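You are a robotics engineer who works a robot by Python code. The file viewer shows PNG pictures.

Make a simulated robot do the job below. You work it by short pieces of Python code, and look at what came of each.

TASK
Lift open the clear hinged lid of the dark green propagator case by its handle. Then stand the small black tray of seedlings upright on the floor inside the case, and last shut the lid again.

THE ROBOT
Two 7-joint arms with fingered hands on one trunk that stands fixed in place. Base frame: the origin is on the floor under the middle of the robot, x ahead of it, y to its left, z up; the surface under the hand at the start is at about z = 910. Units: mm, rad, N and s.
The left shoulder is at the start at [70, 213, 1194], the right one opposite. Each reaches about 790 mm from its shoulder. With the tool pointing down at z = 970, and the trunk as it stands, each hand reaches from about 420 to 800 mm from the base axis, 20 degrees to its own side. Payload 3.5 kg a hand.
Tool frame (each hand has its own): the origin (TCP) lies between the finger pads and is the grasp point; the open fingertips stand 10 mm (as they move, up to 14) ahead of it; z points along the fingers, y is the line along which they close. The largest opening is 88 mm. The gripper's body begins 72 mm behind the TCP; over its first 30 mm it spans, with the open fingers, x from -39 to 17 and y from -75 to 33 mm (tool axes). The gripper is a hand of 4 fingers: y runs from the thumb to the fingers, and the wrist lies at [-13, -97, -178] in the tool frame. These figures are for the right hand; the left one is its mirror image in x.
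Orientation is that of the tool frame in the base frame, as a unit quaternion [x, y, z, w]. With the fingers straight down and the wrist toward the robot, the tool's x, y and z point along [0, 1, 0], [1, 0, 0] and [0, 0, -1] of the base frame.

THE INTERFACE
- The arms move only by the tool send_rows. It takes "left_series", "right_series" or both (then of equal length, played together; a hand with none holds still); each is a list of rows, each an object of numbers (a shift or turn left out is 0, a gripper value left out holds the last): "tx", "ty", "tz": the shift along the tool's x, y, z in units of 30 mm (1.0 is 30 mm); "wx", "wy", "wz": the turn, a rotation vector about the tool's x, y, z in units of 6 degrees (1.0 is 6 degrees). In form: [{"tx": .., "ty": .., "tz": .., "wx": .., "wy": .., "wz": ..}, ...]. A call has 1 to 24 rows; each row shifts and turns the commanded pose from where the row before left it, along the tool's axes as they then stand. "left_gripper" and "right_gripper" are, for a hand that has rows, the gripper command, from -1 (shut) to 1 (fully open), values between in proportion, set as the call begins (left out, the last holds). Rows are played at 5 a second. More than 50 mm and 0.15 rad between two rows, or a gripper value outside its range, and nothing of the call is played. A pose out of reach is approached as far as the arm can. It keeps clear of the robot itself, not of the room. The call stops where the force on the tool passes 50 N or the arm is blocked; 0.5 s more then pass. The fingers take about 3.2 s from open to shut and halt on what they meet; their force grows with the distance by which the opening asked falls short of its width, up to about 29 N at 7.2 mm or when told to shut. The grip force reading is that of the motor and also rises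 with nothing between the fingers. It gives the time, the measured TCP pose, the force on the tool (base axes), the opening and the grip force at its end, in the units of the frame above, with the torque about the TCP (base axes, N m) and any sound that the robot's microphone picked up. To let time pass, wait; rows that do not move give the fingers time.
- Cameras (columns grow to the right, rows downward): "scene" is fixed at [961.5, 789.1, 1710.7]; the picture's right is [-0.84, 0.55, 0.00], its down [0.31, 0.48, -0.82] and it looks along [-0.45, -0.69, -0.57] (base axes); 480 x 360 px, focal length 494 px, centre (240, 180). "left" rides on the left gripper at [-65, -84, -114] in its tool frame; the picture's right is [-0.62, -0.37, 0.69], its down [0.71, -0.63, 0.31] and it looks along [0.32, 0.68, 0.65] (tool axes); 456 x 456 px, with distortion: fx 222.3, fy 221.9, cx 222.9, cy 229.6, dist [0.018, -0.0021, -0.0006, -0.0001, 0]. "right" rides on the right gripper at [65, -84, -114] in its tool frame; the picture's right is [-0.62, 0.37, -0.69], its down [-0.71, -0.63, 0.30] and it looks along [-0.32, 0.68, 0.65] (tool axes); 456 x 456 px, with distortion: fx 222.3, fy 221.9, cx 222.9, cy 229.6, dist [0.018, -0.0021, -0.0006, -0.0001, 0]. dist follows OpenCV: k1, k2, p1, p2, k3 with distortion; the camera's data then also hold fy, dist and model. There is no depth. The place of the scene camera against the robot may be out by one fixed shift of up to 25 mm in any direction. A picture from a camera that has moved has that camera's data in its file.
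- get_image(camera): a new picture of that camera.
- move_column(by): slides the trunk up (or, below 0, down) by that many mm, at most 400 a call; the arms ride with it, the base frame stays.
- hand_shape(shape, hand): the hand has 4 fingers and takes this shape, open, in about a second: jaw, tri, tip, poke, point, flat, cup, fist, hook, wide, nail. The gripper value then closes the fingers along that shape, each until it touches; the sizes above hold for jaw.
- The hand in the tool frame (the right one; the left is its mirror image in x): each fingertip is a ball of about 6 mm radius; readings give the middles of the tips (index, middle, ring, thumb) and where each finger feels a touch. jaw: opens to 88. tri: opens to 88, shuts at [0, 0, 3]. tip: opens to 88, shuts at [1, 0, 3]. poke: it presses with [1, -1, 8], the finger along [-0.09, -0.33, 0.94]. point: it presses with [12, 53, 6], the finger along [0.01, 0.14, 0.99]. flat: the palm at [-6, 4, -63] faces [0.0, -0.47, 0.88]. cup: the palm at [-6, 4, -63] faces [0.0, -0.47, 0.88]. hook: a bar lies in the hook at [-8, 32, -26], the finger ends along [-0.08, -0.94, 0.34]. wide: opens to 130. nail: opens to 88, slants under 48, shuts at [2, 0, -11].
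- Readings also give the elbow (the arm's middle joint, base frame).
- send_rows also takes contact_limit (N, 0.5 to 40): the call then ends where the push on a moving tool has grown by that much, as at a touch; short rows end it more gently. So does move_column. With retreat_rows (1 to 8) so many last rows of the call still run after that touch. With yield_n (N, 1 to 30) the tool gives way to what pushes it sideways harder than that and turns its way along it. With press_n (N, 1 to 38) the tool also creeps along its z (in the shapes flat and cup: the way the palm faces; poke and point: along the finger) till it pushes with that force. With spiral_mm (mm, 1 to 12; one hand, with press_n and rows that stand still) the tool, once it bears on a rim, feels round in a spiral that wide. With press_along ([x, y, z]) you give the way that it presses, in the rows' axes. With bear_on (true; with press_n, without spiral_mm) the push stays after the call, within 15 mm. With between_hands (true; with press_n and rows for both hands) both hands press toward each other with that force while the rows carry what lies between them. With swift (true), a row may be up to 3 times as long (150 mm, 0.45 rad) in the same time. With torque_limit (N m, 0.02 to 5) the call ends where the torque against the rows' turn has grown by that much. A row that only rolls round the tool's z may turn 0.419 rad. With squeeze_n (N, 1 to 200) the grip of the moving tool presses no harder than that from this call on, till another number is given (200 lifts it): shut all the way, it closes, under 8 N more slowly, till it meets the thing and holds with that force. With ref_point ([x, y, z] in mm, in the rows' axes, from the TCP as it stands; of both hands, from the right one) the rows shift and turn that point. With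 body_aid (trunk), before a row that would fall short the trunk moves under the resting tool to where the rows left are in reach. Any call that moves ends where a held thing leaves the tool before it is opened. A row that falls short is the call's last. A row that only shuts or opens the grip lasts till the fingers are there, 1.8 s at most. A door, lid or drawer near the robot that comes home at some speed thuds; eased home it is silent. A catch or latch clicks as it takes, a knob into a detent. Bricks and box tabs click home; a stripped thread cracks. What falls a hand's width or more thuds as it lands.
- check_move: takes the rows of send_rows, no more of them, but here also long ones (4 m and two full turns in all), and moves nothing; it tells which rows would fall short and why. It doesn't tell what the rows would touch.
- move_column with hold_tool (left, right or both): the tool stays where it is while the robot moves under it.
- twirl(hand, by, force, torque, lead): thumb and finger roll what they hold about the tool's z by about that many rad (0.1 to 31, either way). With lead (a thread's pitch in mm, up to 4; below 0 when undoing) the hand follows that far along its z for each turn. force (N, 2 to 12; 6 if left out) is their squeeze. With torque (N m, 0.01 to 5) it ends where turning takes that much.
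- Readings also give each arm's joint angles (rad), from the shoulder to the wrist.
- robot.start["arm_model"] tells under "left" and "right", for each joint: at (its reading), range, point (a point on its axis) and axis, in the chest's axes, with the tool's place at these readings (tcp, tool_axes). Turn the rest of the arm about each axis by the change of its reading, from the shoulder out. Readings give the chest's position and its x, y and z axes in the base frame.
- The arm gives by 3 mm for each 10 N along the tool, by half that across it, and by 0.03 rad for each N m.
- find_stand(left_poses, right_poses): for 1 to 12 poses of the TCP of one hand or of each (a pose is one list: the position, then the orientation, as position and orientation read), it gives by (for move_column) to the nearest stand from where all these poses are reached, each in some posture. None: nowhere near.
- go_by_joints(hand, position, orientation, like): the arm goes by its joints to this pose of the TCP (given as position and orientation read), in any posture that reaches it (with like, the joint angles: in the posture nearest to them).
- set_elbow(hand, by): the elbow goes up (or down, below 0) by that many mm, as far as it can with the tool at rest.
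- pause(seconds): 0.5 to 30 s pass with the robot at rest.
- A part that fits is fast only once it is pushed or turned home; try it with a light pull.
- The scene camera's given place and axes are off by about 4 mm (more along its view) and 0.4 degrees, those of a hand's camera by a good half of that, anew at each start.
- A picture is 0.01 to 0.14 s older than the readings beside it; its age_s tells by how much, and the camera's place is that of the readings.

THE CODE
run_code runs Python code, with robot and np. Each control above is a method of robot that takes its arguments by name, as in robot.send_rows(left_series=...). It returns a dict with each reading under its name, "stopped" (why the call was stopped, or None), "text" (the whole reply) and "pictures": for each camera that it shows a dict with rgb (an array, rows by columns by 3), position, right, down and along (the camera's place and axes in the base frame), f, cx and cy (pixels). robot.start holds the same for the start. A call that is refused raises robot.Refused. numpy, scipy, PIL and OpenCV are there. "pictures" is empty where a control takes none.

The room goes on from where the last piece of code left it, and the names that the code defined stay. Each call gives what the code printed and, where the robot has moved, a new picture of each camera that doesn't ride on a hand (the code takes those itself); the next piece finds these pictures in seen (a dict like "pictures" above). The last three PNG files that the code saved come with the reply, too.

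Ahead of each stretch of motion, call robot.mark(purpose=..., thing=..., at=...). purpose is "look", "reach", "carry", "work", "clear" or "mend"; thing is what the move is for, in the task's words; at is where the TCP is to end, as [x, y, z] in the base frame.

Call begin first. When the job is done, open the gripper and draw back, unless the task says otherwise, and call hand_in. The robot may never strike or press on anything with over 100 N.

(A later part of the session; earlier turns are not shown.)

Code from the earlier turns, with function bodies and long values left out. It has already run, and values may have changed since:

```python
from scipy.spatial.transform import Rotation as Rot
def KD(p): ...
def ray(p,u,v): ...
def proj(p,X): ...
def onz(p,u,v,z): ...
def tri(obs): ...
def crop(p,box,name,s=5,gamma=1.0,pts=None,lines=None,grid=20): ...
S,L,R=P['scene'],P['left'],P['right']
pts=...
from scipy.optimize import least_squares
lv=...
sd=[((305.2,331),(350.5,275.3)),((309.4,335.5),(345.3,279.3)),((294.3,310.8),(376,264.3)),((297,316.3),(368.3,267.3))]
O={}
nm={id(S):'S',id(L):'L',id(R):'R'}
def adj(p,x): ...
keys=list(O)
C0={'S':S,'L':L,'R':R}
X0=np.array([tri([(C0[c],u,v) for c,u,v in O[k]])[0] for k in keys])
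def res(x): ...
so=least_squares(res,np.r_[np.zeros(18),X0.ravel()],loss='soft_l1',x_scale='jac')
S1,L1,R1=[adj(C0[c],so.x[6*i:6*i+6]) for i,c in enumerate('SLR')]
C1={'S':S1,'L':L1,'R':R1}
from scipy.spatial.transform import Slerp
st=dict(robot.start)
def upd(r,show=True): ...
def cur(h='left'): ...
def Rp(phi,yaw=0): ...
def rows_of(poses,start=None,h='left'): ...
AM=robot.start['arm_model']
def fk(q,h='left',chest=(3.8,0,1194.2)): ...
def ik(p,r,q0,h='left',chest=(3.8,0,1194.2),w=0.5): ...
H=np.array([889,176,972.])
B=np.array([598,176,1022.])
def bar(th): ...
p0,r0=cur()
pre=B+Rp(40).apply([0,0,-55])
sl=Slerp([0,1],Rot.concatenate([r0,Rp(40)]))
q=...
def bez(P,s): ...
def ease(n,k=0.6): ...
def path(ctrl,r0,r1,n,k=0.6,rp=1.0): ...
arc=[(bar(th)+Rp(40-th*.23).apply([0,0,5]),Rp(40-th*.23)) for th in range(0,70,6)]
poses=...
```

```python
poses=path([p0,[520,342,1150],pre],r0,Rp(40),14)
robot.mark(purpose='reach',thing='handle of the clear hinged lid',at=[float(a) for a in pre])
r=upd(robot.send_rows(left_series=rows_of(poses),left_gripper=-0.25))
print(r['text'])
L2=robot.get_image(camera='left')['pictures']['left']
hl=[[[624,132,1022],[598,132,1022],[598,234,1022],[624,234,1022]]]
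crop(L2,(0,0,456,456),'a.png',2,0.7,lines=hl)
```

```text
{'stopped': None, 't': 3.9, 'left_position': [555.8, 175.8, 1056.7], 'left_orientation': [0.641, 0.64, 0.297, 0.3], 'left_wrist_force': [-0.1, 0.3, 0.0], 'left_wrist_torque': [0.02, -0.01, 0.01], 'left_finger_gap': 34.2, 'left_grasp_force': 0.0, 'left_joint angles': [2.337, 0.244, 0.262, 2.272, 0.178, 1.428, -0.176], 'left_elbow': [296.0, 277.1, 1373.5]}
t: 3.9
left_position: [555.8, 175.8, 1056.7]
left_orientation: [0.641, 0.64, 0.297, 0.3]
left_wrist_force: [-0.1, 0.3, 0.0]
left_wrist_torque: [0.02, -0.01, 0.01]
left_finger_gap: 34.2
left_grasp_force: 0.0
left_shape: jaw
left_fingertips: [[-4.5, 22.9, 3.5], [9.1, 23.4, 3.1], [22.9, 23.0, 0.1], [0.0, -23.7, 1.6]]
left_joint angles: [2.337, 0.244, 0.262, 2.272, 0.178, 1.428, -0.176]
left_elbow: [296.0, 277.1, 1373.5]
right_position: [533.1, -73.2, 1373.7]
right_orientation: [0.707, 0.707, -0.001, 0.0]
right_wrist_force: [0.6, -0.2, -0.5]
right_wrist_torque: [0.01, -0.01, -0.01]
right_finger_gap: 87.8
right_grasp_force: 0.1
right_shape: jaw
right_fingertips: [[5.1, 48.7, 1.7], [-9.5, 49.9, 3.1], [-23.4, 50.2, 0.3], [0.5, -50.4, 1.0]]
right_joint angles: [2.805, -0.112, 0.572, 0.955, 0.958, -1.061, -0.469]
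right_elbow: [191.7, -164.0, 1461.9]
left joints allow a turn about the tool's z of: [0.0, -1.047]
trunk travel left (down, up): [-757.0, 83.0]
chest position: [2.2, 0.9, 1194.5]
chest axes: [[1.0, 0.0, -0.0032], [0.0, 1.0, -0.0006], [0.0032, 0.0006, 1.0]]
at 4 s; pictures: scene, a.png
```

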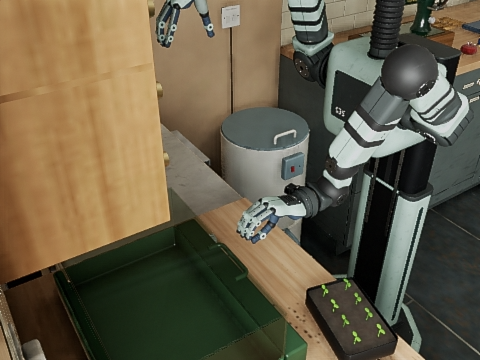

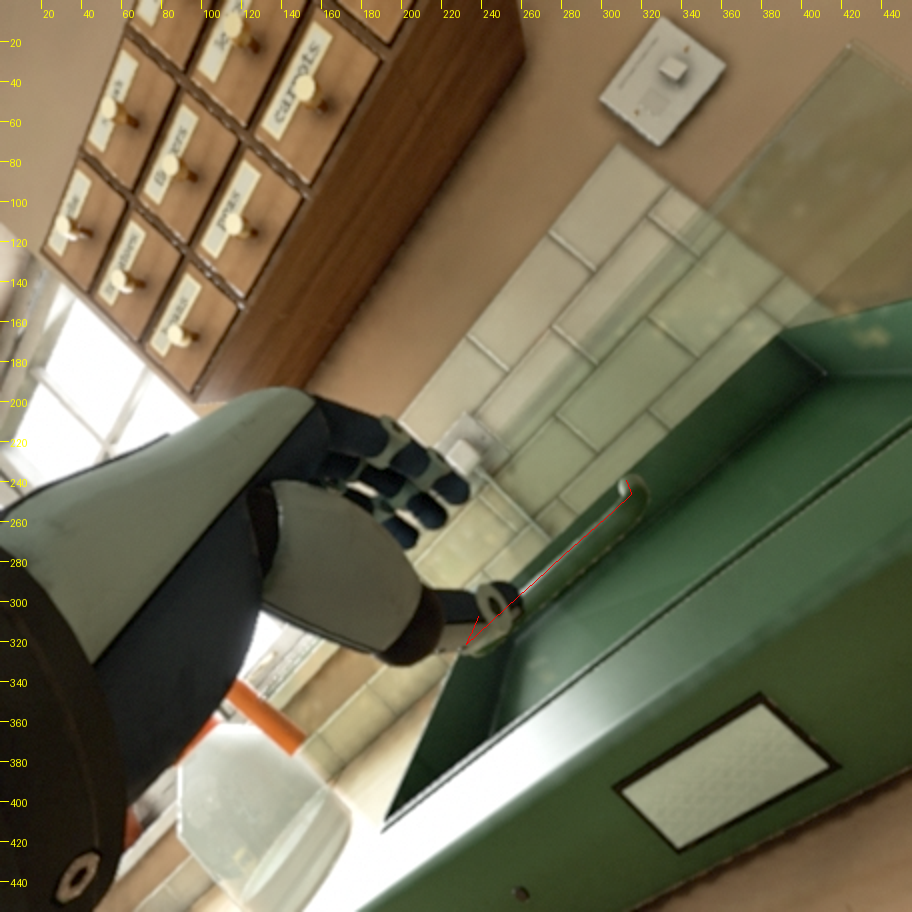

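```python
crop(L2,(210,220,340,345),'a.png',7,0.5,grid=10)
S2=robot.get_image(camera='scene')['pictures']['scene']
acc=np.mean([robot.get_image(camera='scene')['pictures']['scene']['rgb'] for _ in range(3)],0)
S2=adj(S2,so.x[:6]); S2['rgb']=acc
p,r=cur()
tips=p+r.apply(st['left_fingertips'])
crop(S2,(195,195,300,290),'b.png',9,0.5,grid=10,pts=tips)
crop(S2,(40,245,130,360),'c.png',8,0.45,grid=10,pts=[[889,-25,972],[889,-25,1076],[889,100,1076],[889,200,1076]])
print({k:v for k,v in L2.items() if k!='rgb'})
```

```text
{'position': array([ 414.7,  111.3, 1065.3]), 'right': array([ 0.294 , -0.6221, -0.7257]), 'down': array([-0.1686,  0.7135, -0.68  ]), 'along': array([0.9408, 0.3224, 0.1048]), 'f': 222.3, 'cx': 222.9, 'cy': 229.6, 'fy': 221.9, 'dist': array([ 0.018 , -0.0021, -0.0006, -0.0001,  0.    ]), 'model': 'radial', 'age_s': 0.051}
at 4 s; pictures: a.png, b.png, c.png
```

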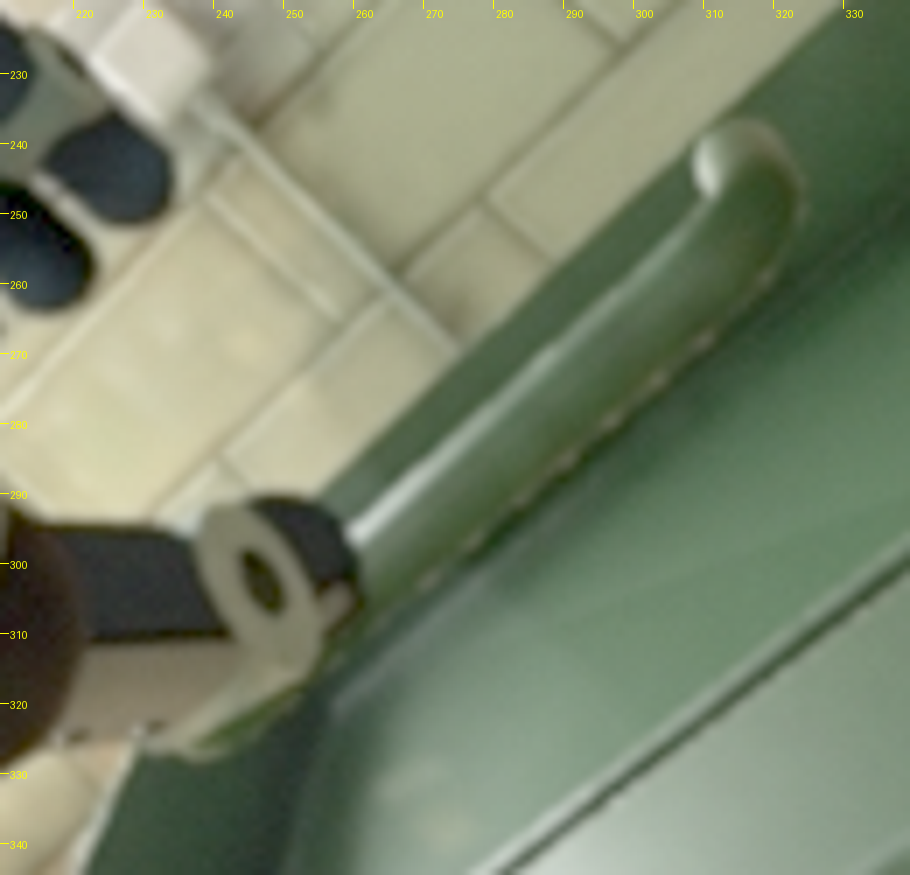

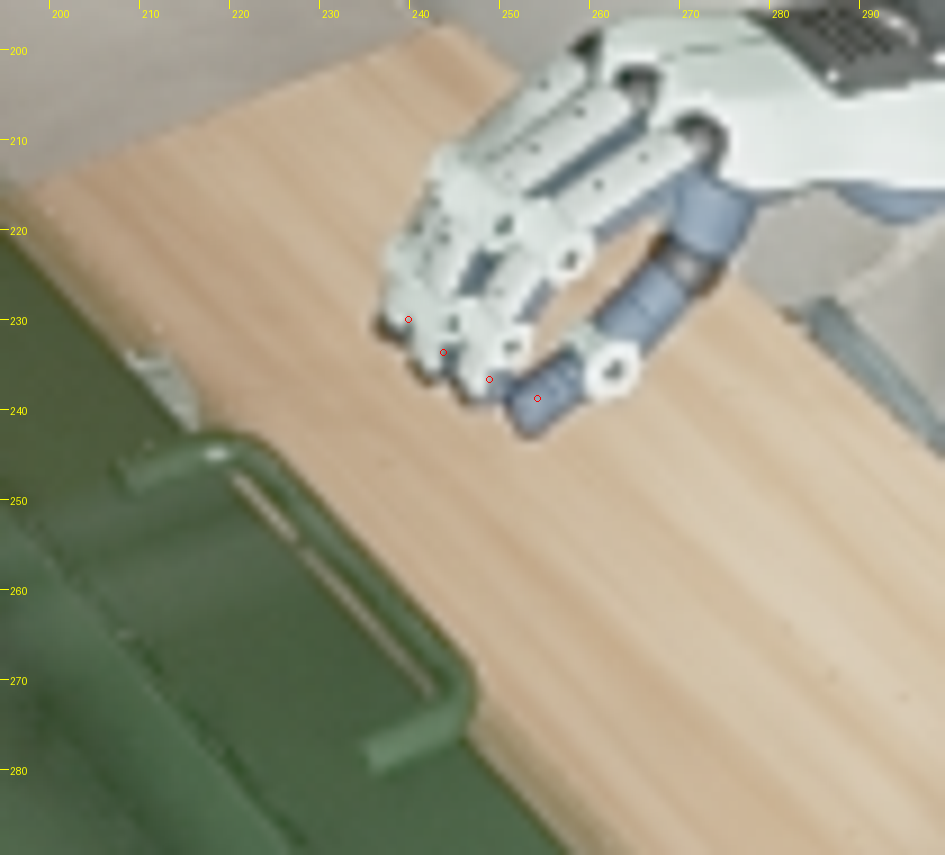

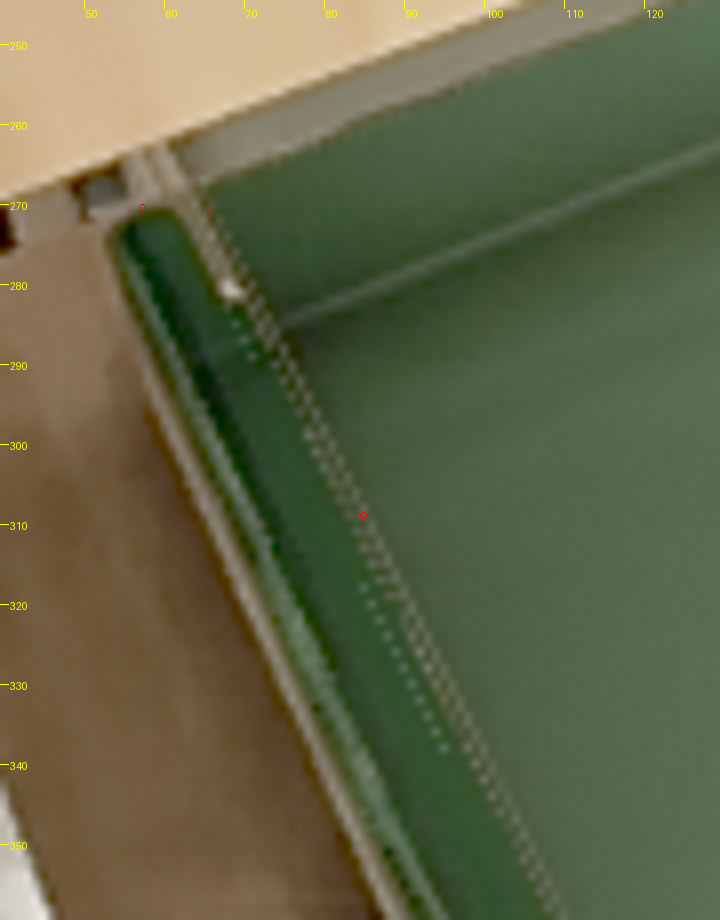

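```python
def liney(obs):
    A=[];b=[]
    for p,u,v in obs:
        o,d=ray(p,u,v); n=np.array([d[2],-d[0]]); n/=np.linalg.norm(n); A.append(n); b.append(n@o[[0,2]])
    A=np.array(A);b=np.array(b); x=np.linalg.lstsq(A,b,rcond=None)[0]; return x.round(1),(A@x-b).round(1)
print('bar',liney([(L2,293.5,274.5),(L2,266.7,298),(L1,370,183.6),(L1,385,169),(S1,234,255.5),(S1,242,264.7)]))
print('rfoot',tri([(L2,315.5,243),(L1,380,154.5),(S1,208.5,247.3),(R1,17.5,191.5)]))
print('cupL',tri([(L2,96,200),(L1,121,134),(S1,169.5,220)]))
print('cup edge',liney([(L2,96,200),(L2,211,5),(L1,121,134),(R1,289,158),(S1,169.5,220)]))
print('BR',tri([(L2,389,165),(L1,348,70),(R1,158.5,190.5)]))
print('lidFR',tri([(L2,424,20),(S1,170,187),(R1,98,241)]))
print('lidFLbot',tri([(L2,190,415),(S1,284,357),(L1,294,254)]))
print('floorBR',tri([(L2,412,186),(L1,354,86.5)]))
print('floorFR',tri([(S1,174,243.8),(L1,447,109.5)]))
print('knob beans',tri([(L2,88,167),(L1,119.5,91.5)]))
print('bottle nozzle',tri([(L2,148,373),(L1,212,260)]))
print('edge',onz(L1,428,339,910),onz(L1,236,455,910),onz(S1,245,197,910))
```

```text
bar (array([ 593.6, 1020. ]), array([-1.6, -1.3,  1.2,  2.2, -1.6, -0.9]))
rfoot (array([ 623.3,  131.6, 1019.2]), [1.4, 1.7, 1.0, 1.7])
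cupL (array([ 809.4,  397.8, 1362.8]), [1.3, 0.7, 1.8])
cup edge (array([ 809.8, 1362.6]), array([ 2.9, -0.9, -1. ,  0. ,  1.5]))
BR (array([893.2, -23.1, 973.1]), [1.4, 0.8, 1.0])
lidFR (array([ 623.6,  -19.4, 1079.3]), [11.4, 1.5, 3.4])
lidFLbot (array([623.9, 386.4, 967.4]), [1.4, 0.9, 0.8])
floorBR (array([893. , -21.8, 919.1]), [0.2, 0.2])
floorFR (array([640.4,  -4.9, 940.1]), [2.0, 2.8])
knob beans (array([ 780. ,  335. , 1395.1]), [0.1, 0.2])
bottle nozzle (array([ 752.2,  564.5, 1024.7]), [0.3, 0.2])
edge [378.54366188 316.95212437 910.        ] [378.45857524 813.54575494 910.        ] [385.79584352 -90.26051973 910.        ]
at 4 s; pictures: none, as the robot has not moved
```

```python
H=np.array([893,176,972.]); B=np.array([594,176,1020.])
g=B+Rp(40).apply([0,0,5])
p0,r0=cur()
robot.mark(purpose='reach',thing='handle of the clear hinged lid',at=[float(a) for a in g])
r=upd(robot.send_rows(left_series=rows_of(path([p0,g+Rp(40).apply([0,0,-30]),g],r0,Rp(40),6)),left_gripper=-0.36))
if r['stopped'] is None and np.linalg.norm(r['left_wrist_force'])<4:
    r=upd(robot.send_rows(left_series=[{}],left_gripper=-1,squeeze_n=16))
print(r['text'])
L3=robot.get_image(camera='left')['pictures']['left']
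crop(L3,(100,120,400,400),'a.png',3,0.6)
def scene(n=1):
    ps=[robot.get_image(camera='scene')['pictures']['scene'] for _ in range(n)]
    q=adj(ps[0],so.x[:6]); q['rgb']=np.mean([a['rgb'] for a in ps],0); return q
crop(scene(2),(195,205,300,300),'b.png',9,0.5,grid=10)
```

```text
{'stopped': None, 't': 5.9, 'left_position': [595.9, 176.2, 1019.2], 'left_orientation': [0.641, 0.639, 0.301, 0.299], 'left_wrist_force': [-0.5, 0.2, 0.0], 'left_wrist_torque': [0.01, 0.0, -0.04], 'left_finger_gap': 26.6, 'left_grasp_force': 0.1, 'left_joint angles': [2.19, 0.106, 0.176, 2.059, 0.127, 1.386, -0.082], 'left_elbow': [327.2, 236.8, 1340.7]}
{'stopped': None, 't': 7.4, 'left_position': [598.5, 176.8, 1015.7], 'left_orientation': [0.643, 0.639, 0.3, 0.299], 'left_wrist_force': [1.3, -0.7, 0.3], 'left_wrist_torque': [-0.01, 0.02, -0.06], 'left_finger_gap': 4.1, 'left_grasp_force': 16.1, 'left_joint angles': [2.187, 0.103, 0.175, 2.058, 0.126, 1.386, -0.08], 'left_elbow': [327.8, 237.0, 1340.6]}
t: 7.4
left_position: [598.5, 176.8, 1015.7]
left_orientation: [0.643, 0.639, 0.3, 0.299]
left_wrist_force: [1.3, -0.7, 0.3]
left_mean force: [0.31, -0.21, -0.32]
left_wrist_torque: [-0.01, 0.02, -0.06]
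left_finger_gap: 4.1
left_grasp_force: 16.1
left_shape: jaw
left_fingertips: [[-5.4, 3.3, 1.3], [9.4, 3.2, 1.8], [24.2, 3.8, 0.5], [0.4, -6.3, 0.7]]
left_touch: [[-5.0, 3.0, -2.7], [9.2, 1.5, -2.0], [24.0, 2.2, -3.3], [-0.3, -5.3, -3.8]]
left_joint angles: [2.187, 0.103, 0.175, 2.058, 0.126, 1.386, -0.08]
left_elbow: [327.8, 237.0, 1340.6]
right_position: [535.7, -74.2, 1373.9]
right_orientation: [0.707, 0.707, -0.001, 0.0]
right_wrist_force: [0.5, 0.1, -0.3]
right_mean force: [0.17, 0.13, 0.05]
right_wrist_torque: [0.01, -0.03, -0.05]
right_finger_gap: 87.8
right_grasp_force: 0.1
right_shape: jaw
right_fingertips: [[5.1, 48.7, 1.7], [-9.5, 49.9, 3.1], [-23.4, 50.2, 0.3], [0.5, -50.4, 1.0]]
right_joint angles: [2.806, -0.112, 0.572, 0.956, 0.96, -1.061, -0.469]
right_elbow: [191.7, -164.0, 1461.9]
left joints allow a turn about the tool's z of: [0.175, -1.571]
trunk travel left (down, up): [-757.0, 83.0]
chest position: [6.0, 0.1, 1193.6]
chest axes: [[1.0, -0.0001, -0.0046], [0.0001, 1.0, -0.0006], [0.0046, 0.0006, 1.0]]
at 7 s; pictures: scene, a.png, b.png
```

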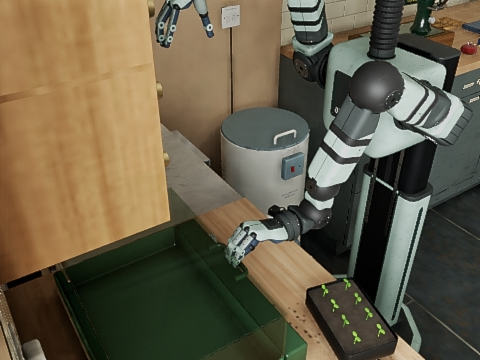

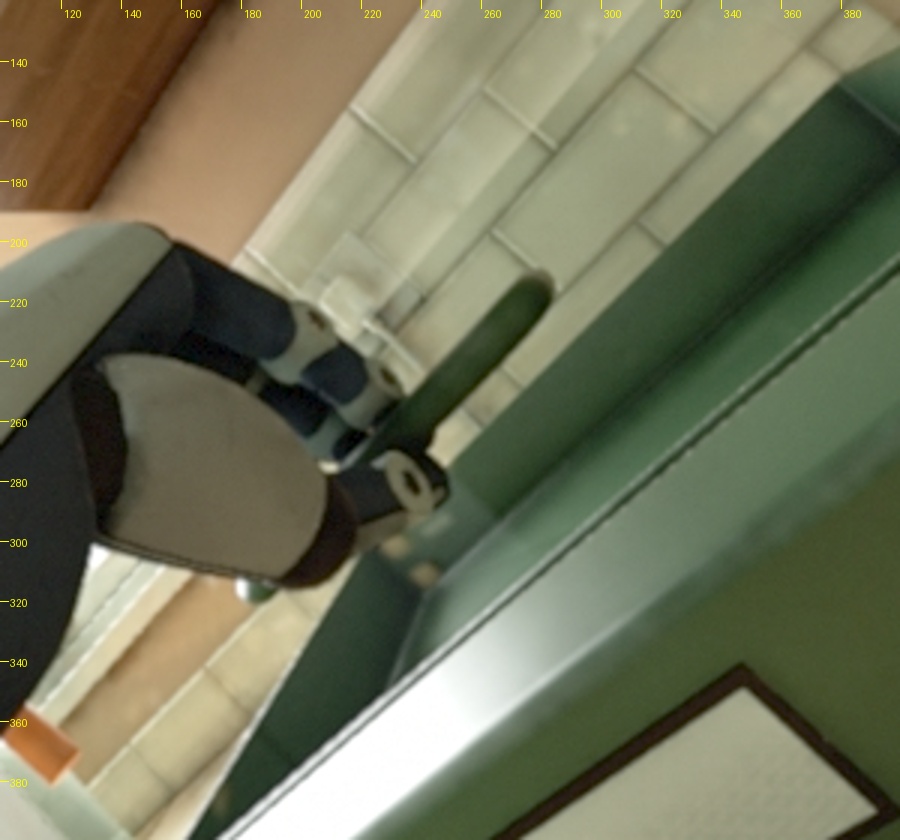

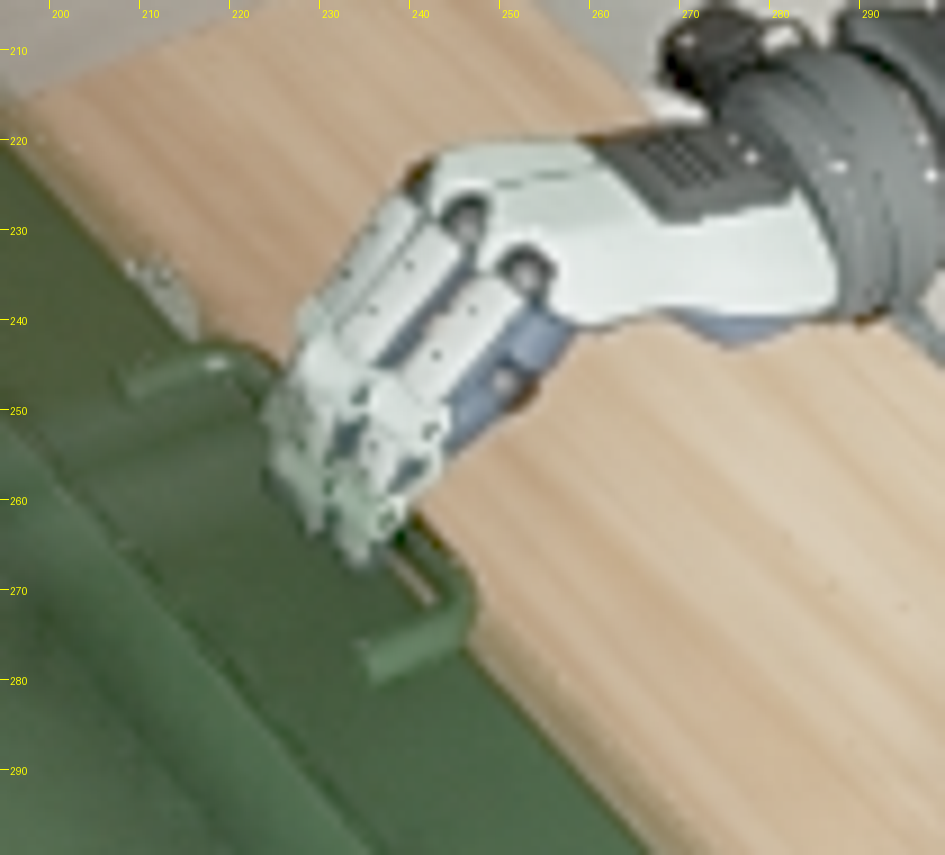

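```python
bt=np.array([0,-2,-7.])
p0,r0=cur()
B=p0+r0.apply(bt); H[1]=B[1]; print(B)
def phi_of(th): return 40-th*0.23
def lidpose(th,dr=0):
    r=Rp(phi_of(th)); b=bar(th); b=b+(b-H)/np.linalg.norm(b-H)*dr
    return b-r.apply(bt),r
def lidforce(r,th):
    F=np.array(r.get('left_mean force',r['left_wrist_force'])); e=(bar(th)-H); e/=np.linalg.norm(e); t=np.cross([0,1,0],e)
    print('radial',round(F@e,2),'tang',round(F@t,2),'y',F[1],'touch',r.get('left_touch'),'tips',r['left_fingertips'],'err',(np.array(r['left_position'])-lidpose(th)[0]).round(1))
robot.mark(purpose='work',thing='clear hinged lid, lifted open by its handle',at=[float(a) for a in lidpose(65)[0]])
r=upd(robot.send_rows(left_series=rows_of([lidpose(25*s) for s in ease(10,0.6)])))
lidforce(r,25)
print(r['text'])
L4=robot.get_image(camera='left')['pictures']['left']
crop(L4,(0,0,456,456),'a.png',2,0.6)
```

```text
[ 591.84762793  176.81922948 1018.65729201]
{'stopped': None, 't': 9.8, 'left_position': [646.9, 177.7, 1138.2], 'left_orientation': [0.626, 0.628, 0.327, 0.327], 'left_wrist_force': [5.7, 0.2, -8.2], 'left_wrist_torque': [-0.06, 0.0, -0.07], 'left_finger_gap': 1.1, 'left_grasp_force': 16.2, 'left_joint angles': [2.447, 0.159, 0.222, 1.977, 0.141, 1.129, -0.138], 'left_elbow': [277.5, 253.7, 1402.7]}
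radial -9.3 tang -3.64 y 0.2 touch [[-7.0, 3.1, -3.5], [7.8, 2.1, -2.7], [23.3, 2.9, -3.9], [-1.0, -4.5, -5.5]] tips [[-7.3, 3.0, 3.0], [8.9, 2.3, 1.9], [23.4, 3.4, 0.3], [0.4, -6.1, 1.7]] err [ 0.2  0.9 -1.1]
t: 9.8
left_position: [646.9, 177.7, 1138.2]
left_orientation: [0.626, 0.628, 0.327, 0.327]
left_wrist_force: [5.7, 0.2, -8.2]
left_wrist_torque: [-0.06, 0.0, -0.07]
left_finger_gap: 1.1
left_grasp_force: 16.2
left_shape: jaw
left_fingertips: [[-7.3, 3.0, 3.0], [8.9, 2.3, 1.9], [23.4, 3.4, 0.3], [0.4, -6.1, 1.7]]
left_touch: [[-7.0, 3.1, -3.5], [7.8, 2.1, -2.7], [23.3, 2.9, -3.9], [-1.0, -4.5, -5.5]]
left_joint angles: [2.447, 0.159, 0.222, 1.977, 0.141, 1.129, -0.138]
left_elbow: [277.5, 253.7, 1402.7]
right_position: [534.9, -73.6, 1375.8]
right_orientation: [0.707, 0.707, -0.001, 0.0]
right_wrist_force: [-0.3, -1.0, -0.3]
right_wrist_torque: [-0.02, 0.01, -0.01]
right_finger_gap: 87.8
right_grasp_force: 0.0
right_shape: jaw
right_fingertips: [[5.1, 48.7, 1.7], [-9.5, 49.9, 3.1], [-23.4, 50.2, 0.3], [0.5, -50.4, 1.0]]
right_joint angles: [2.812, -0.11, 0.578, 0.962, 0.962, -1.059, -0.469]
right_elbow: [186.5, -162.8, 1462.2]
left joints allow a turn about the tool's z of: [0.349, 0.0]
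trunk travel left (down, up): [-757.0, 83.0]
chest position: [6.4, -0.1, 1194.6]
chest axes: [[1.0, 0.0, -0.0058], [0.0, 1.0, -0.001], [0.0058, 0.001, 1.0]]
at 10 s; pictures: scene, a.png
```

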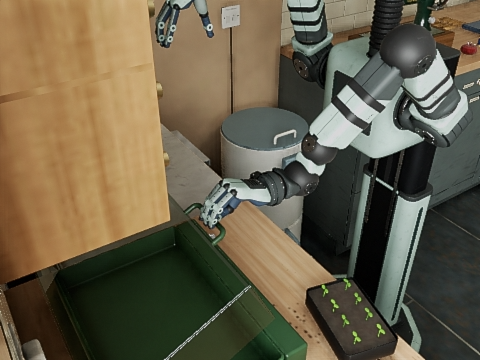

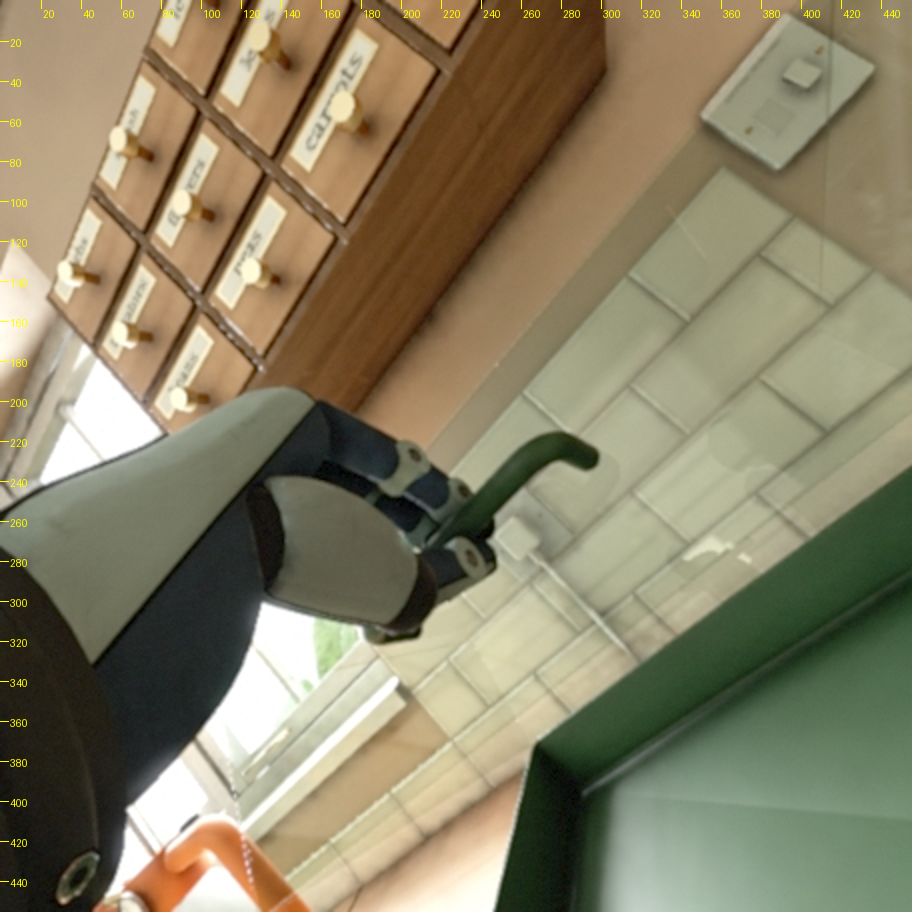

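```python
r=upd(robot.send_rows(left_series=rows_of([lidpose(25+25*s,-2.2*min(1,s*1.5)) for s in ease(10,0.5)],start=lidpose(25))))
lidforce(r,50)
print(r['text'][:600])
L5=robot.get_image(camera='left')['pictures']['left']
crop(L5,(0,0,456,456),'a.png',2,0.6)
R5=robot.get_image(camera='right')['pictures']['right']
def lidlines(th):
    Q=Rot.from_euler('y',th,degrees=True); f=lambda a:H+Q.apply(np.array(a,float)-H)
    out=[]
    for y in(-25,387): out.append(f([[893,y,968],[624,y,968],[624,y,1076],[891,y,1076],[893,y,968]]))
    for x,z in[(624,968),(624,1076),(891,1076)]: out.append(f([[x,-25,z],[x,387,z]]))
    return out
crop(R5,(0,0,456,456),'b.png',2,0.6,lines=lidlines(50))
```

```text
{'stopped': None, 't': 12.3, 'left_position': [740.8, 175.1, 1217.7], 'left_orientation': [0.614, 0.612, 0.356, 0.35], 'left_wrist_force': [-4.7, -2.3, -27.8], 'left_wrist_torque': [0.05, -0.32, 0.02], 'left_finger_gap': 0.4, 'left_grasp_force': 15.9, 'left_joint angles': [2.398, 0.103, 0.209, 1.543, 0.086, 0.838, -0.173], 'left_elbow': [289.6, 237.9, 1389.5]}
radial -21.35 tang -18.42 y -2.3 touch [[-3.6, -8.5, -2.4], None, None, [-2.0, -17.4, -5.4]] tips [[-4.1, -5.0, -0.4], [9.1, -3.2, 0.3], [22.5, 0.7, -1.3], [-1.9, -19.1, 4.0]] err [ -1.5  -1.7 -13.4]
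t: 12.3
left_position: [740.8, 175.1, 1217.7]
left_orientation: [0.614, 0.612, 0.356, 0.35]
left_wrist_force: [-4.7, -2.3, -27.8]
left_wrist_torque: [0.05, -0.32, 0.02]
left_finger_gap: 0.4
left_grasp_force: 15.9
left_shape: jaw
left_fingertips: [[-4.1, -5.0, -0.4], [9.1, -3.2, 0.3], [22.5, 0.7, -1.3], [-1.9, -19.1, 4.0]]
left_touch: [[-3.6, -8.5, -2.4], -, -, [-2.0, -17.4, -5.4]]
left_joint angles: [2.398, 0.103, 0.209, 1.543, 0.086, 0.838, -0.173]
left_elbow: [289.6, 237.9, 1389.5]
right_position: [535.4, -72.9, 1374.5]
right_orientation: [0.707, 0.707, -0.001, 0.0]
right_wrist_force: [0.4,
at 13 s; pictures: scene, a.png, b.png
```

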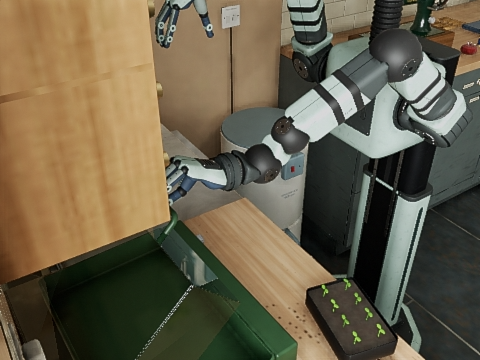

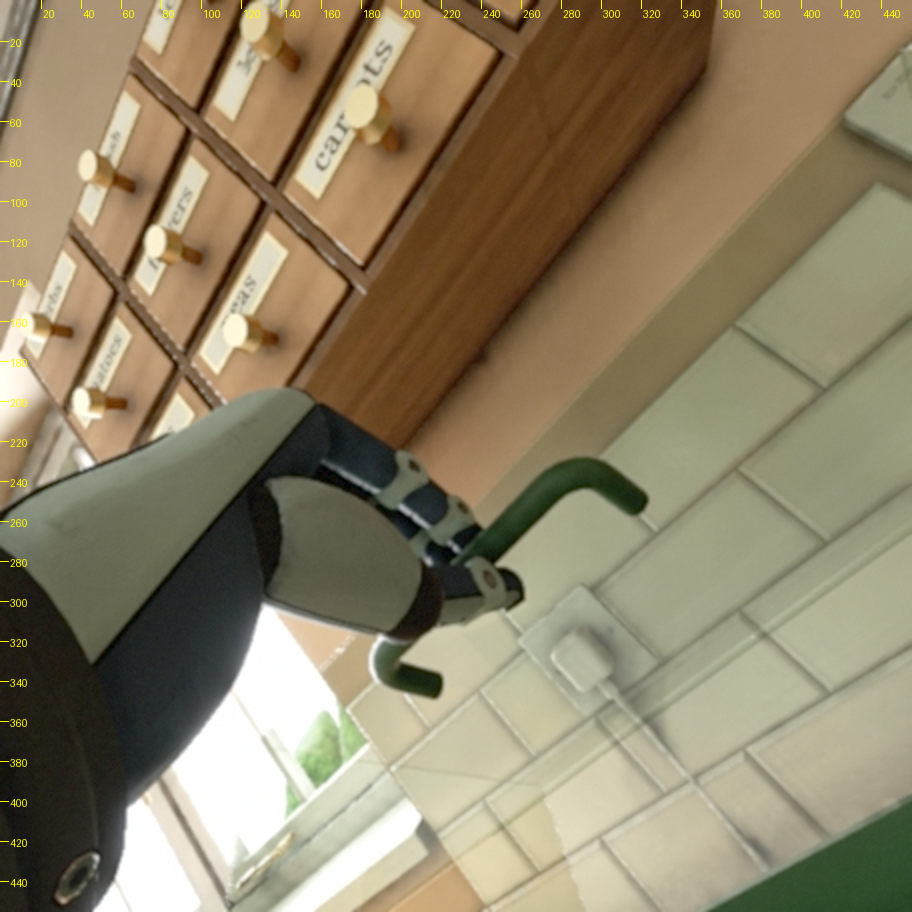

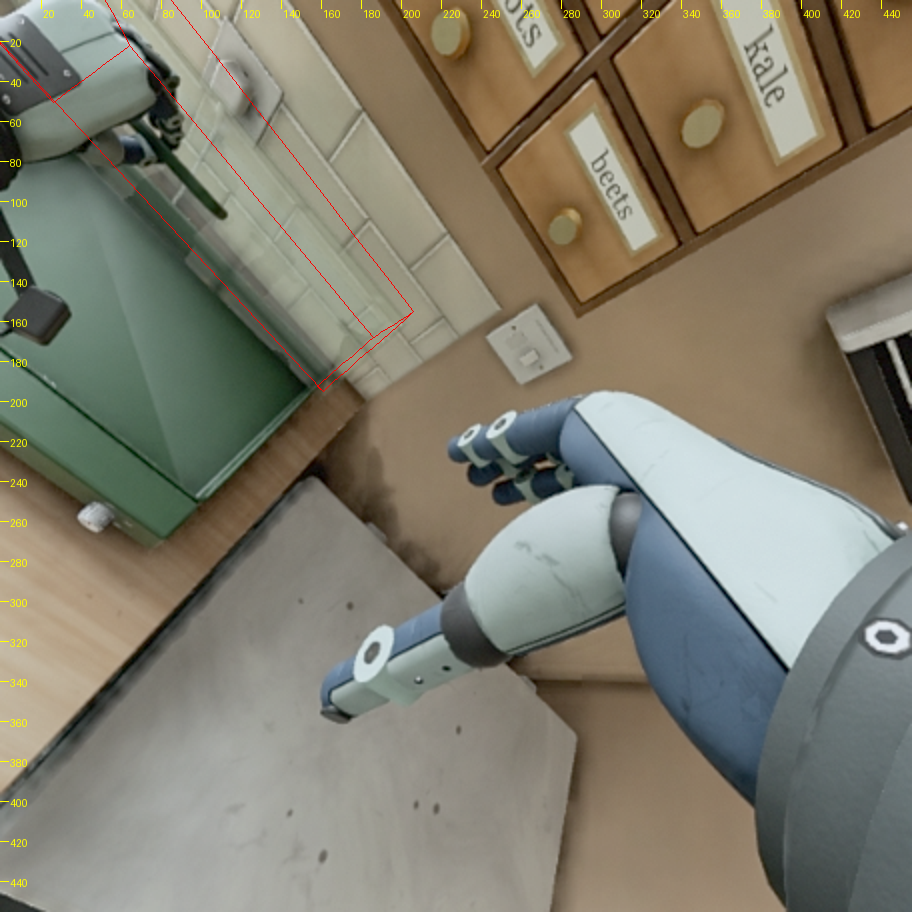

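```python
S5=scene(3)
crop(S5,(20,140,320,360),'a.png',4,0.55)
crop(R5,(0,0,220,300),'b.png',4,0.6)
print({k:v for k,v in R5.items() if k!='rgb'})
print(r['text'])
```

```text
{'position': array([ 452.5,   -9.3, 1487.9]), 'right': array([ 0.3712, -0.6184,  0.6926]), 'down': array([-0.629 , -0.7161, -0.3024]), 'along': array([ 0.6831, -0.3235, -0.6549]), 'f': 222.3, 'cx': 222.9, 'cy': 229.6, 'fy': 221.9, 'dist': array([ 0.018 , -0.0021, -0.0006, -0.0001,  0.    ]), 'model': 'radial', 'age_s': 0.026}
t: 12.3
left_position: [740.8, 175.1, 1217.7]
left_orientation: [0.614, 0.612, 0.356, 0.35]
left_wrist_force: [-4.7, -2.3, -27.8]
left_wrist_torque: [0.05, -0.32, 0.02]
left_finger_gap: 0.4
left_grasp_force: 15.9
left_shape: jaw
left_fingertips: [[-4.1, -5.0, -0.4], [9.1, -3.2, 0.3], [22.5, 0.7, -1.3], [-1.9, -19.1, 4.0]]
left_touch: [[-3.6, -8.5, -2.4], -, -, [-2.0, -17.4, -5.4]]
left_joint angles: [2.398, 0.103, 0.209, 1.543, 0.086, 0.838, -0.173]
left_elbow: [289.6, 237.9, 1389.5]
right_position: [535.4, -72.9, 1374.5]
right_orientation: [0.707, 0.707, -0.001, 0.0]
right_wrist_force: [0.4, 0.8, 0.6]
right_wrist_torque: [0.0, -0.02, 0.0]
right_finger_gap: 87.8
right_grasp_force: 0.1
right_shape: jaw
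right_fingertips: [[5.1, 48.7, 1.7], [-9.5, 49.9, 3.1], [-23.4, 50.2, 0.3], [0.5, -50.4, 1.0]]
right_joint angles: [2.815, -0.11, 0.579, 0.965, 0.963, -1.059, -0.468]
right_elbow: [188.7, -168.5, 1461.8]
left joints allow a turn about the tool's z of: [1.571, -1.571]
trunk travel left (down, up): [-757.0, 83.0]
chest position: [7.4, 0.5, 1193.7]
chest axes: [[1.0, -0.0002, -0.0068], [0.0002, 1.0, -0.0011], [0.0068, 0.0011, 1.0]]
at 13 s; pictures: a.png, b.png
```

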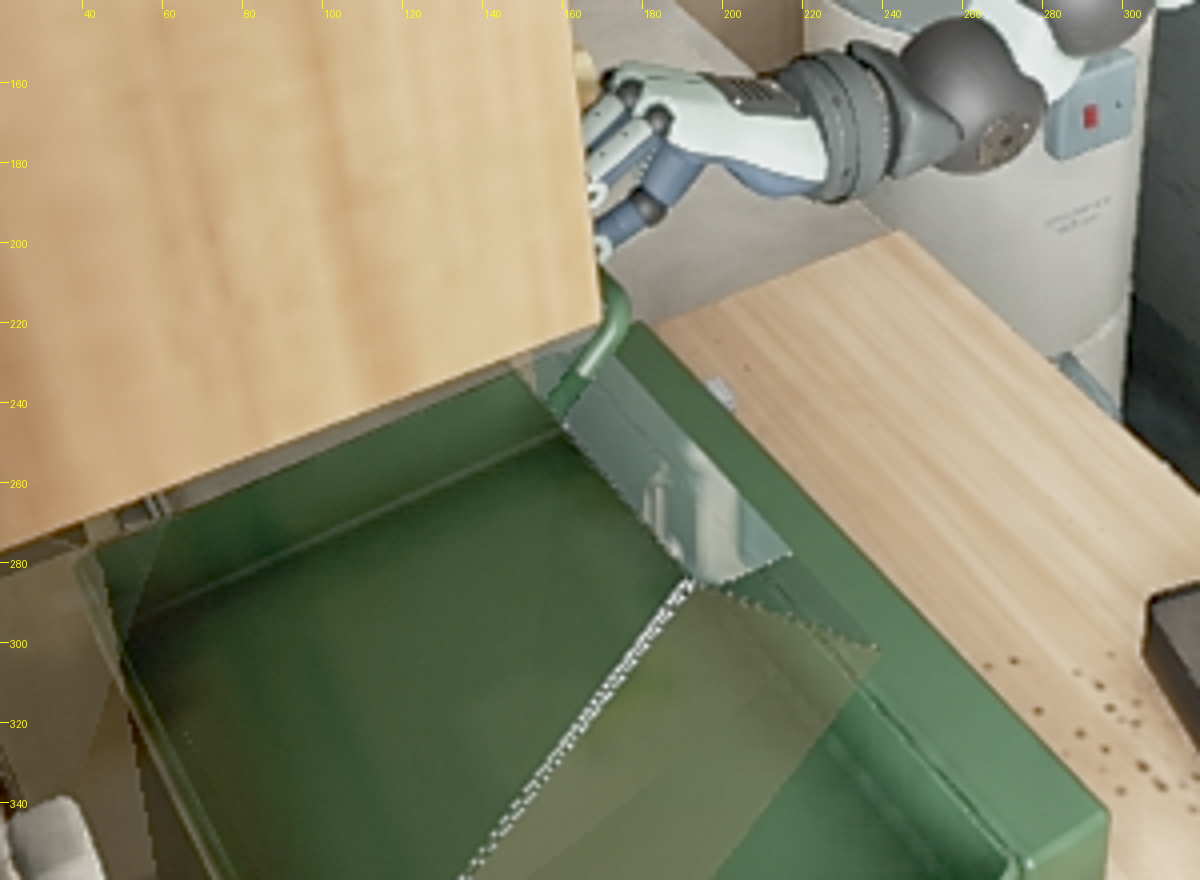

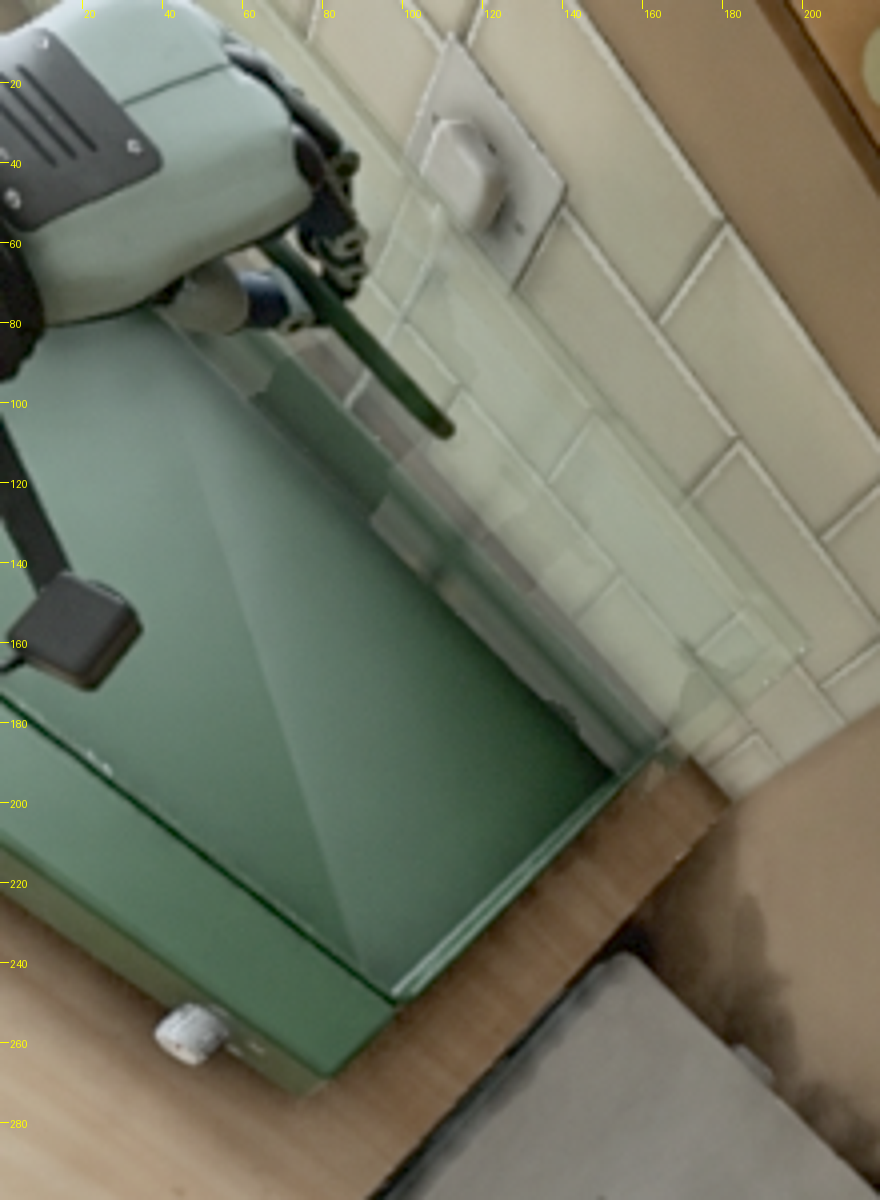

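```python
R5a=adj(R5,so.x[12:18])
print('FR',tri([(S5,179.3,219.5),(R5a,79.5,268.5)]))
print('lidFRbot base',onz(R5a,99,250,967),onz(R5a,99,250,975))
for z in(968,972,976,980): print('FL',onz(S5,296.5,343,z),'BR',onz(S5,39.5,277,z+8))
print('BR',tri([(S5,39.5,277),(R5a,166,183)]))
def ony(p,u,v,y):
    o,d=ray(p,u,v); return (o+d*(y-o[1])/d[1]).round(1)
for y in(380,387): print('lid FL bottom',ony(S5,239,301.5,y),'top',ony(S5,192,284.5,y),'top edge',ony(S5,134,359.5,y),'bottom edge',ony(S5,198,359.5,y))
p,r_=cur(); print('bar',p+r_.apply([0,-13,-7]))
print('rfoot',ony(L5,320,253,131.5),tri([(L5,320,253),(R5a,110.5,106.5)]),'lfoot',ony(L5,219,343,234.4),tri([(L5,219,343),(S5,158,242.5)]))
print('lidBR',ony(R5a,200.5,162,-25))
print('back rim',[ray(L5,354,455),ray(L5,455,398)])
crop(L5,(160,0,456,456),'a.png',3,1.3)
```

```text
FR (array([605.2, -31.8, 972.2]), [0.7, 1.0])
lidFRbot base [658.42760975 -29.97161399 967.        ] [655.27727996 -29.63771238 975.        ]
FL [589.68028632 377.47825088 968.        ] BR [924.66150836 -21.96595451 976.        ]
FL [591.76882304 379.68201911 972.        ] BR [924.9224659  -17.53104425 980.        ]
FL [593.85735977 381.88578735 976.        ] BR [925.18342344 -13.096134   984.        ]
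FL [595.94589649 384.08955558 980.        ] BR [925.44438098  -8.66122375 988.        ]
BR (array([925.9, -16.7, 982.4]), [0.8, 0.5])
lid FL bottom [ 711.4  380.  1154.1] top [ 782.6  380.  1230.6] top edge [ 873.   380.  1145.2] bottom edge [ 782.7  380.  1074.6]
lid FL bottom [ 716.   387.  1163.6] top [ 785.9  387.  1238.8] top edge [ 874.8  387.  1154.9] bottom edge [ 786.   387.  1085.5]
bar [ 728.22041776  175.14530085 1209.97005444]
rfoot [ 763.4  131.5 1185.9] (array([ 758.6,  130.4, 1186.2]), [0.9, 0.4]) lfoot [ 753.8  234.4 1187.7] (array([ 766.5,  242. , 1187.9]), [3.0, 1.5])
lidBR [ 783.3  -25.  1239.1]
back rim [(array([ 600.8,  111.8, 1200.5]), array([ 0.71830448,  0.44931867, -0.53117926])), (array([ 600.8,  111.8, 1200.5]), array([ 0.80313105,  0.14331866, -0.57830812]))]
at 13 s; pictures: a.png
```

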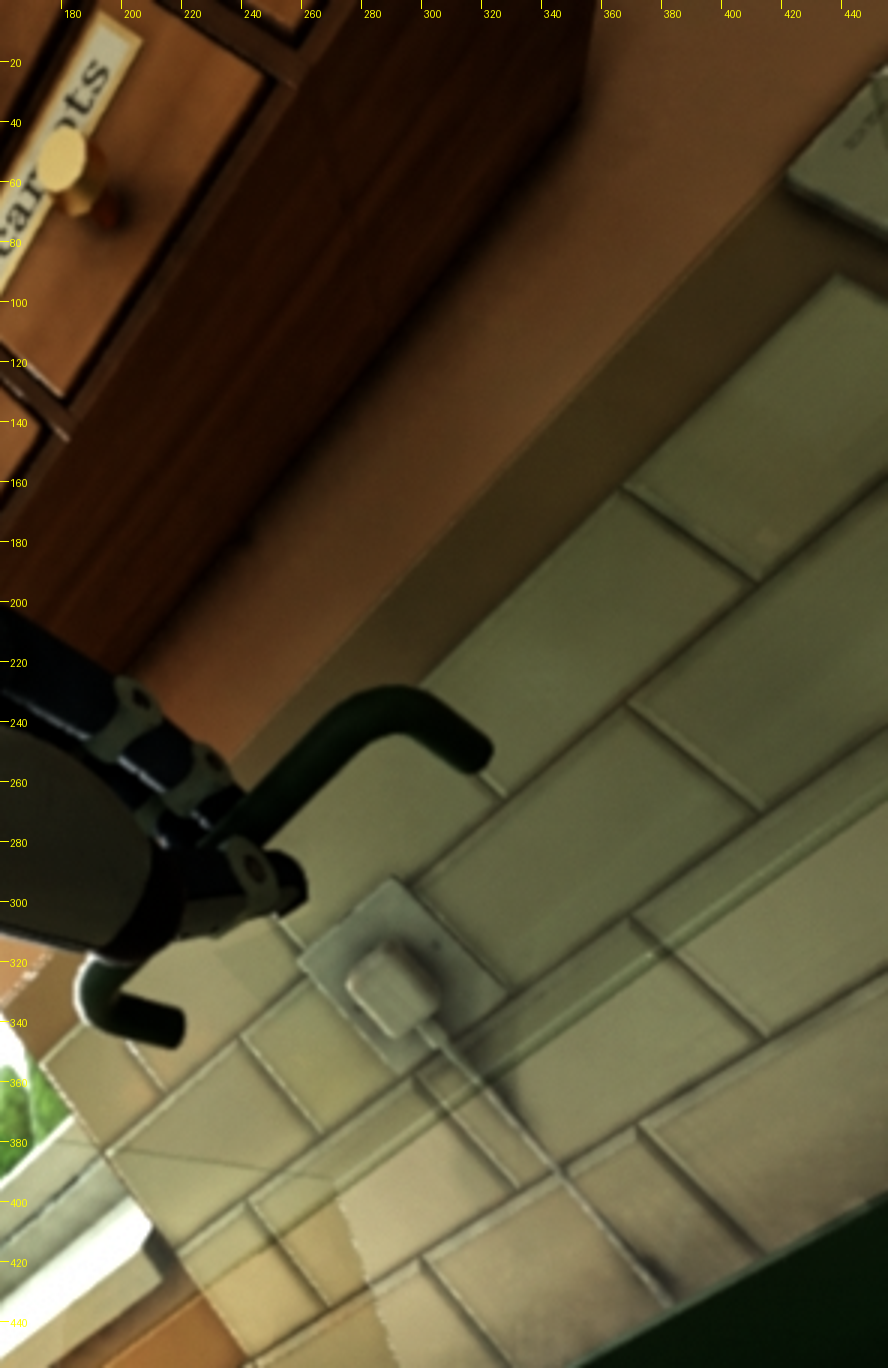

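```python
def wrows(ds,h='left'):
    _,r_=cur(h)
    return [dict(zip(('tx','ty','tz'),[float(a) for a in r_.inv().apply(np.array(d,float))/30])) for d in ds]
def brief(r): print(r['stopped'],r['t'],r['left_position'],'F',r['left_wrist_force'],r.get('left_mean force'),'T',r['left_wrist_torque'],'gap',r['left_finger_gap'],r['left_fingertips'],r.get('left_touch'),[l for l in r['text'].split('\n') if 'sound' in l or 'heard' in l])
robot.mark(purpose='mend',thing='propagator case, set down again by the lid handle',at=[738.,176.,1204.])
r=upd(robot.send_rows(left_series=wrows([[-1,0,-3.25]]*4+[[0,0,0]]*2)),False); brief(r)
S6=scene(2); crop(S6,(20,140,320,360),'a.png',4,0.55)
```

```text
None 13.9 [737.5, 174.5, 1211.3] F [-3.6, -1.3, -19.0] [-2.73, -1.34, -18.52] T [0.03, -0.21, 0.05] gap 0.0 [[-4.6, -3.3, -0.5], [9.1, -3.2, 0.3], [22.5, 0.7, -1.3], [-2.4, -16.0, 4.4]] [[-5.2, -5.8, -3.9], None, None, [-2.1, -15.8, -5.9]] []
at 14 s; pictures: scene, a.png
```

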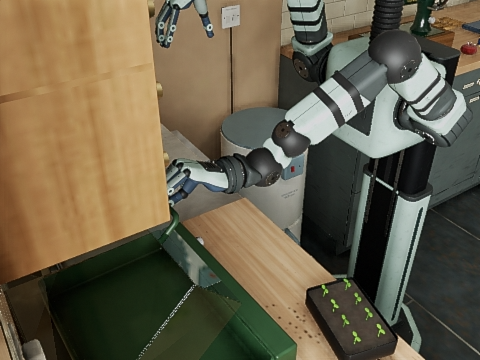

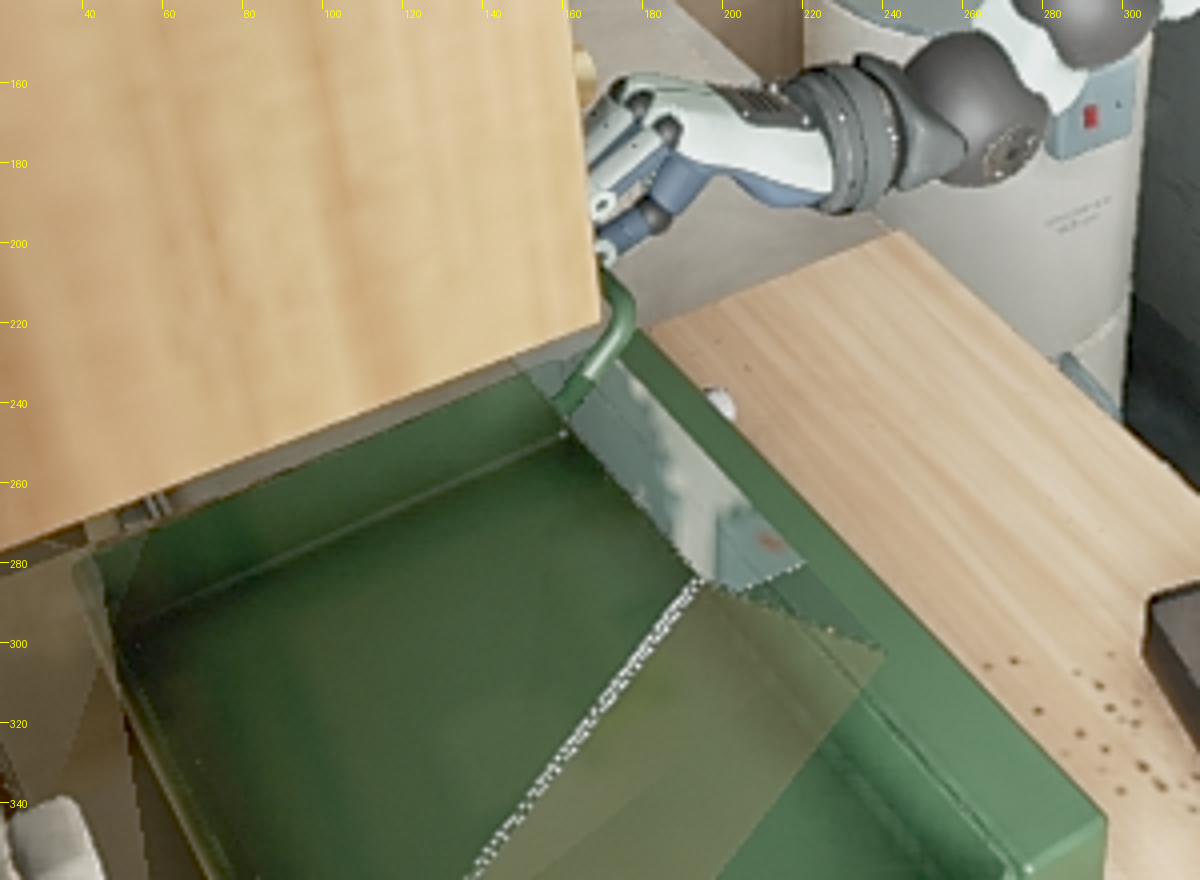

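```python
r=upd(robot.send_rows(left_series=wrows([[-0.5,0,-3.75]]*4+[[0,0,0]]*3)),False); brief(r)
S7=scene(2); crop(S7,(20,140,320,360),'a.png',4,0.55)
R7=adj(robot.get_image(camera='right')['pictures']['right'],so.x[12:18])
crop(R7,(0,0,220,300),'b.png',4,0.6)
L7=robot.get_image(camera='left')['pictures']['left']
crop(L7,(0,0,456,456),'c.png',2,0.6)
```

```text
None 15.4 [736.9, 175.8, 1206.8] F [1.2, -0.6, -6.8] [0.58, -0.72, -7.36] T [-0.02, -0.07, 0.02] gap 0.3 [[-4.8, -2.0, 1.0], [9.8, -2.0, -0.1], [22.5, 0.7, -1.3], [-1.9, -8.9, 1.9]] [[-4.1, -2.1, -4.1], [7.7, -3.4, -6.3], None, [-1.1, -8.1, -6.5]] []
at 15 s; pictures: scene, a.png, b.png, c.png
```

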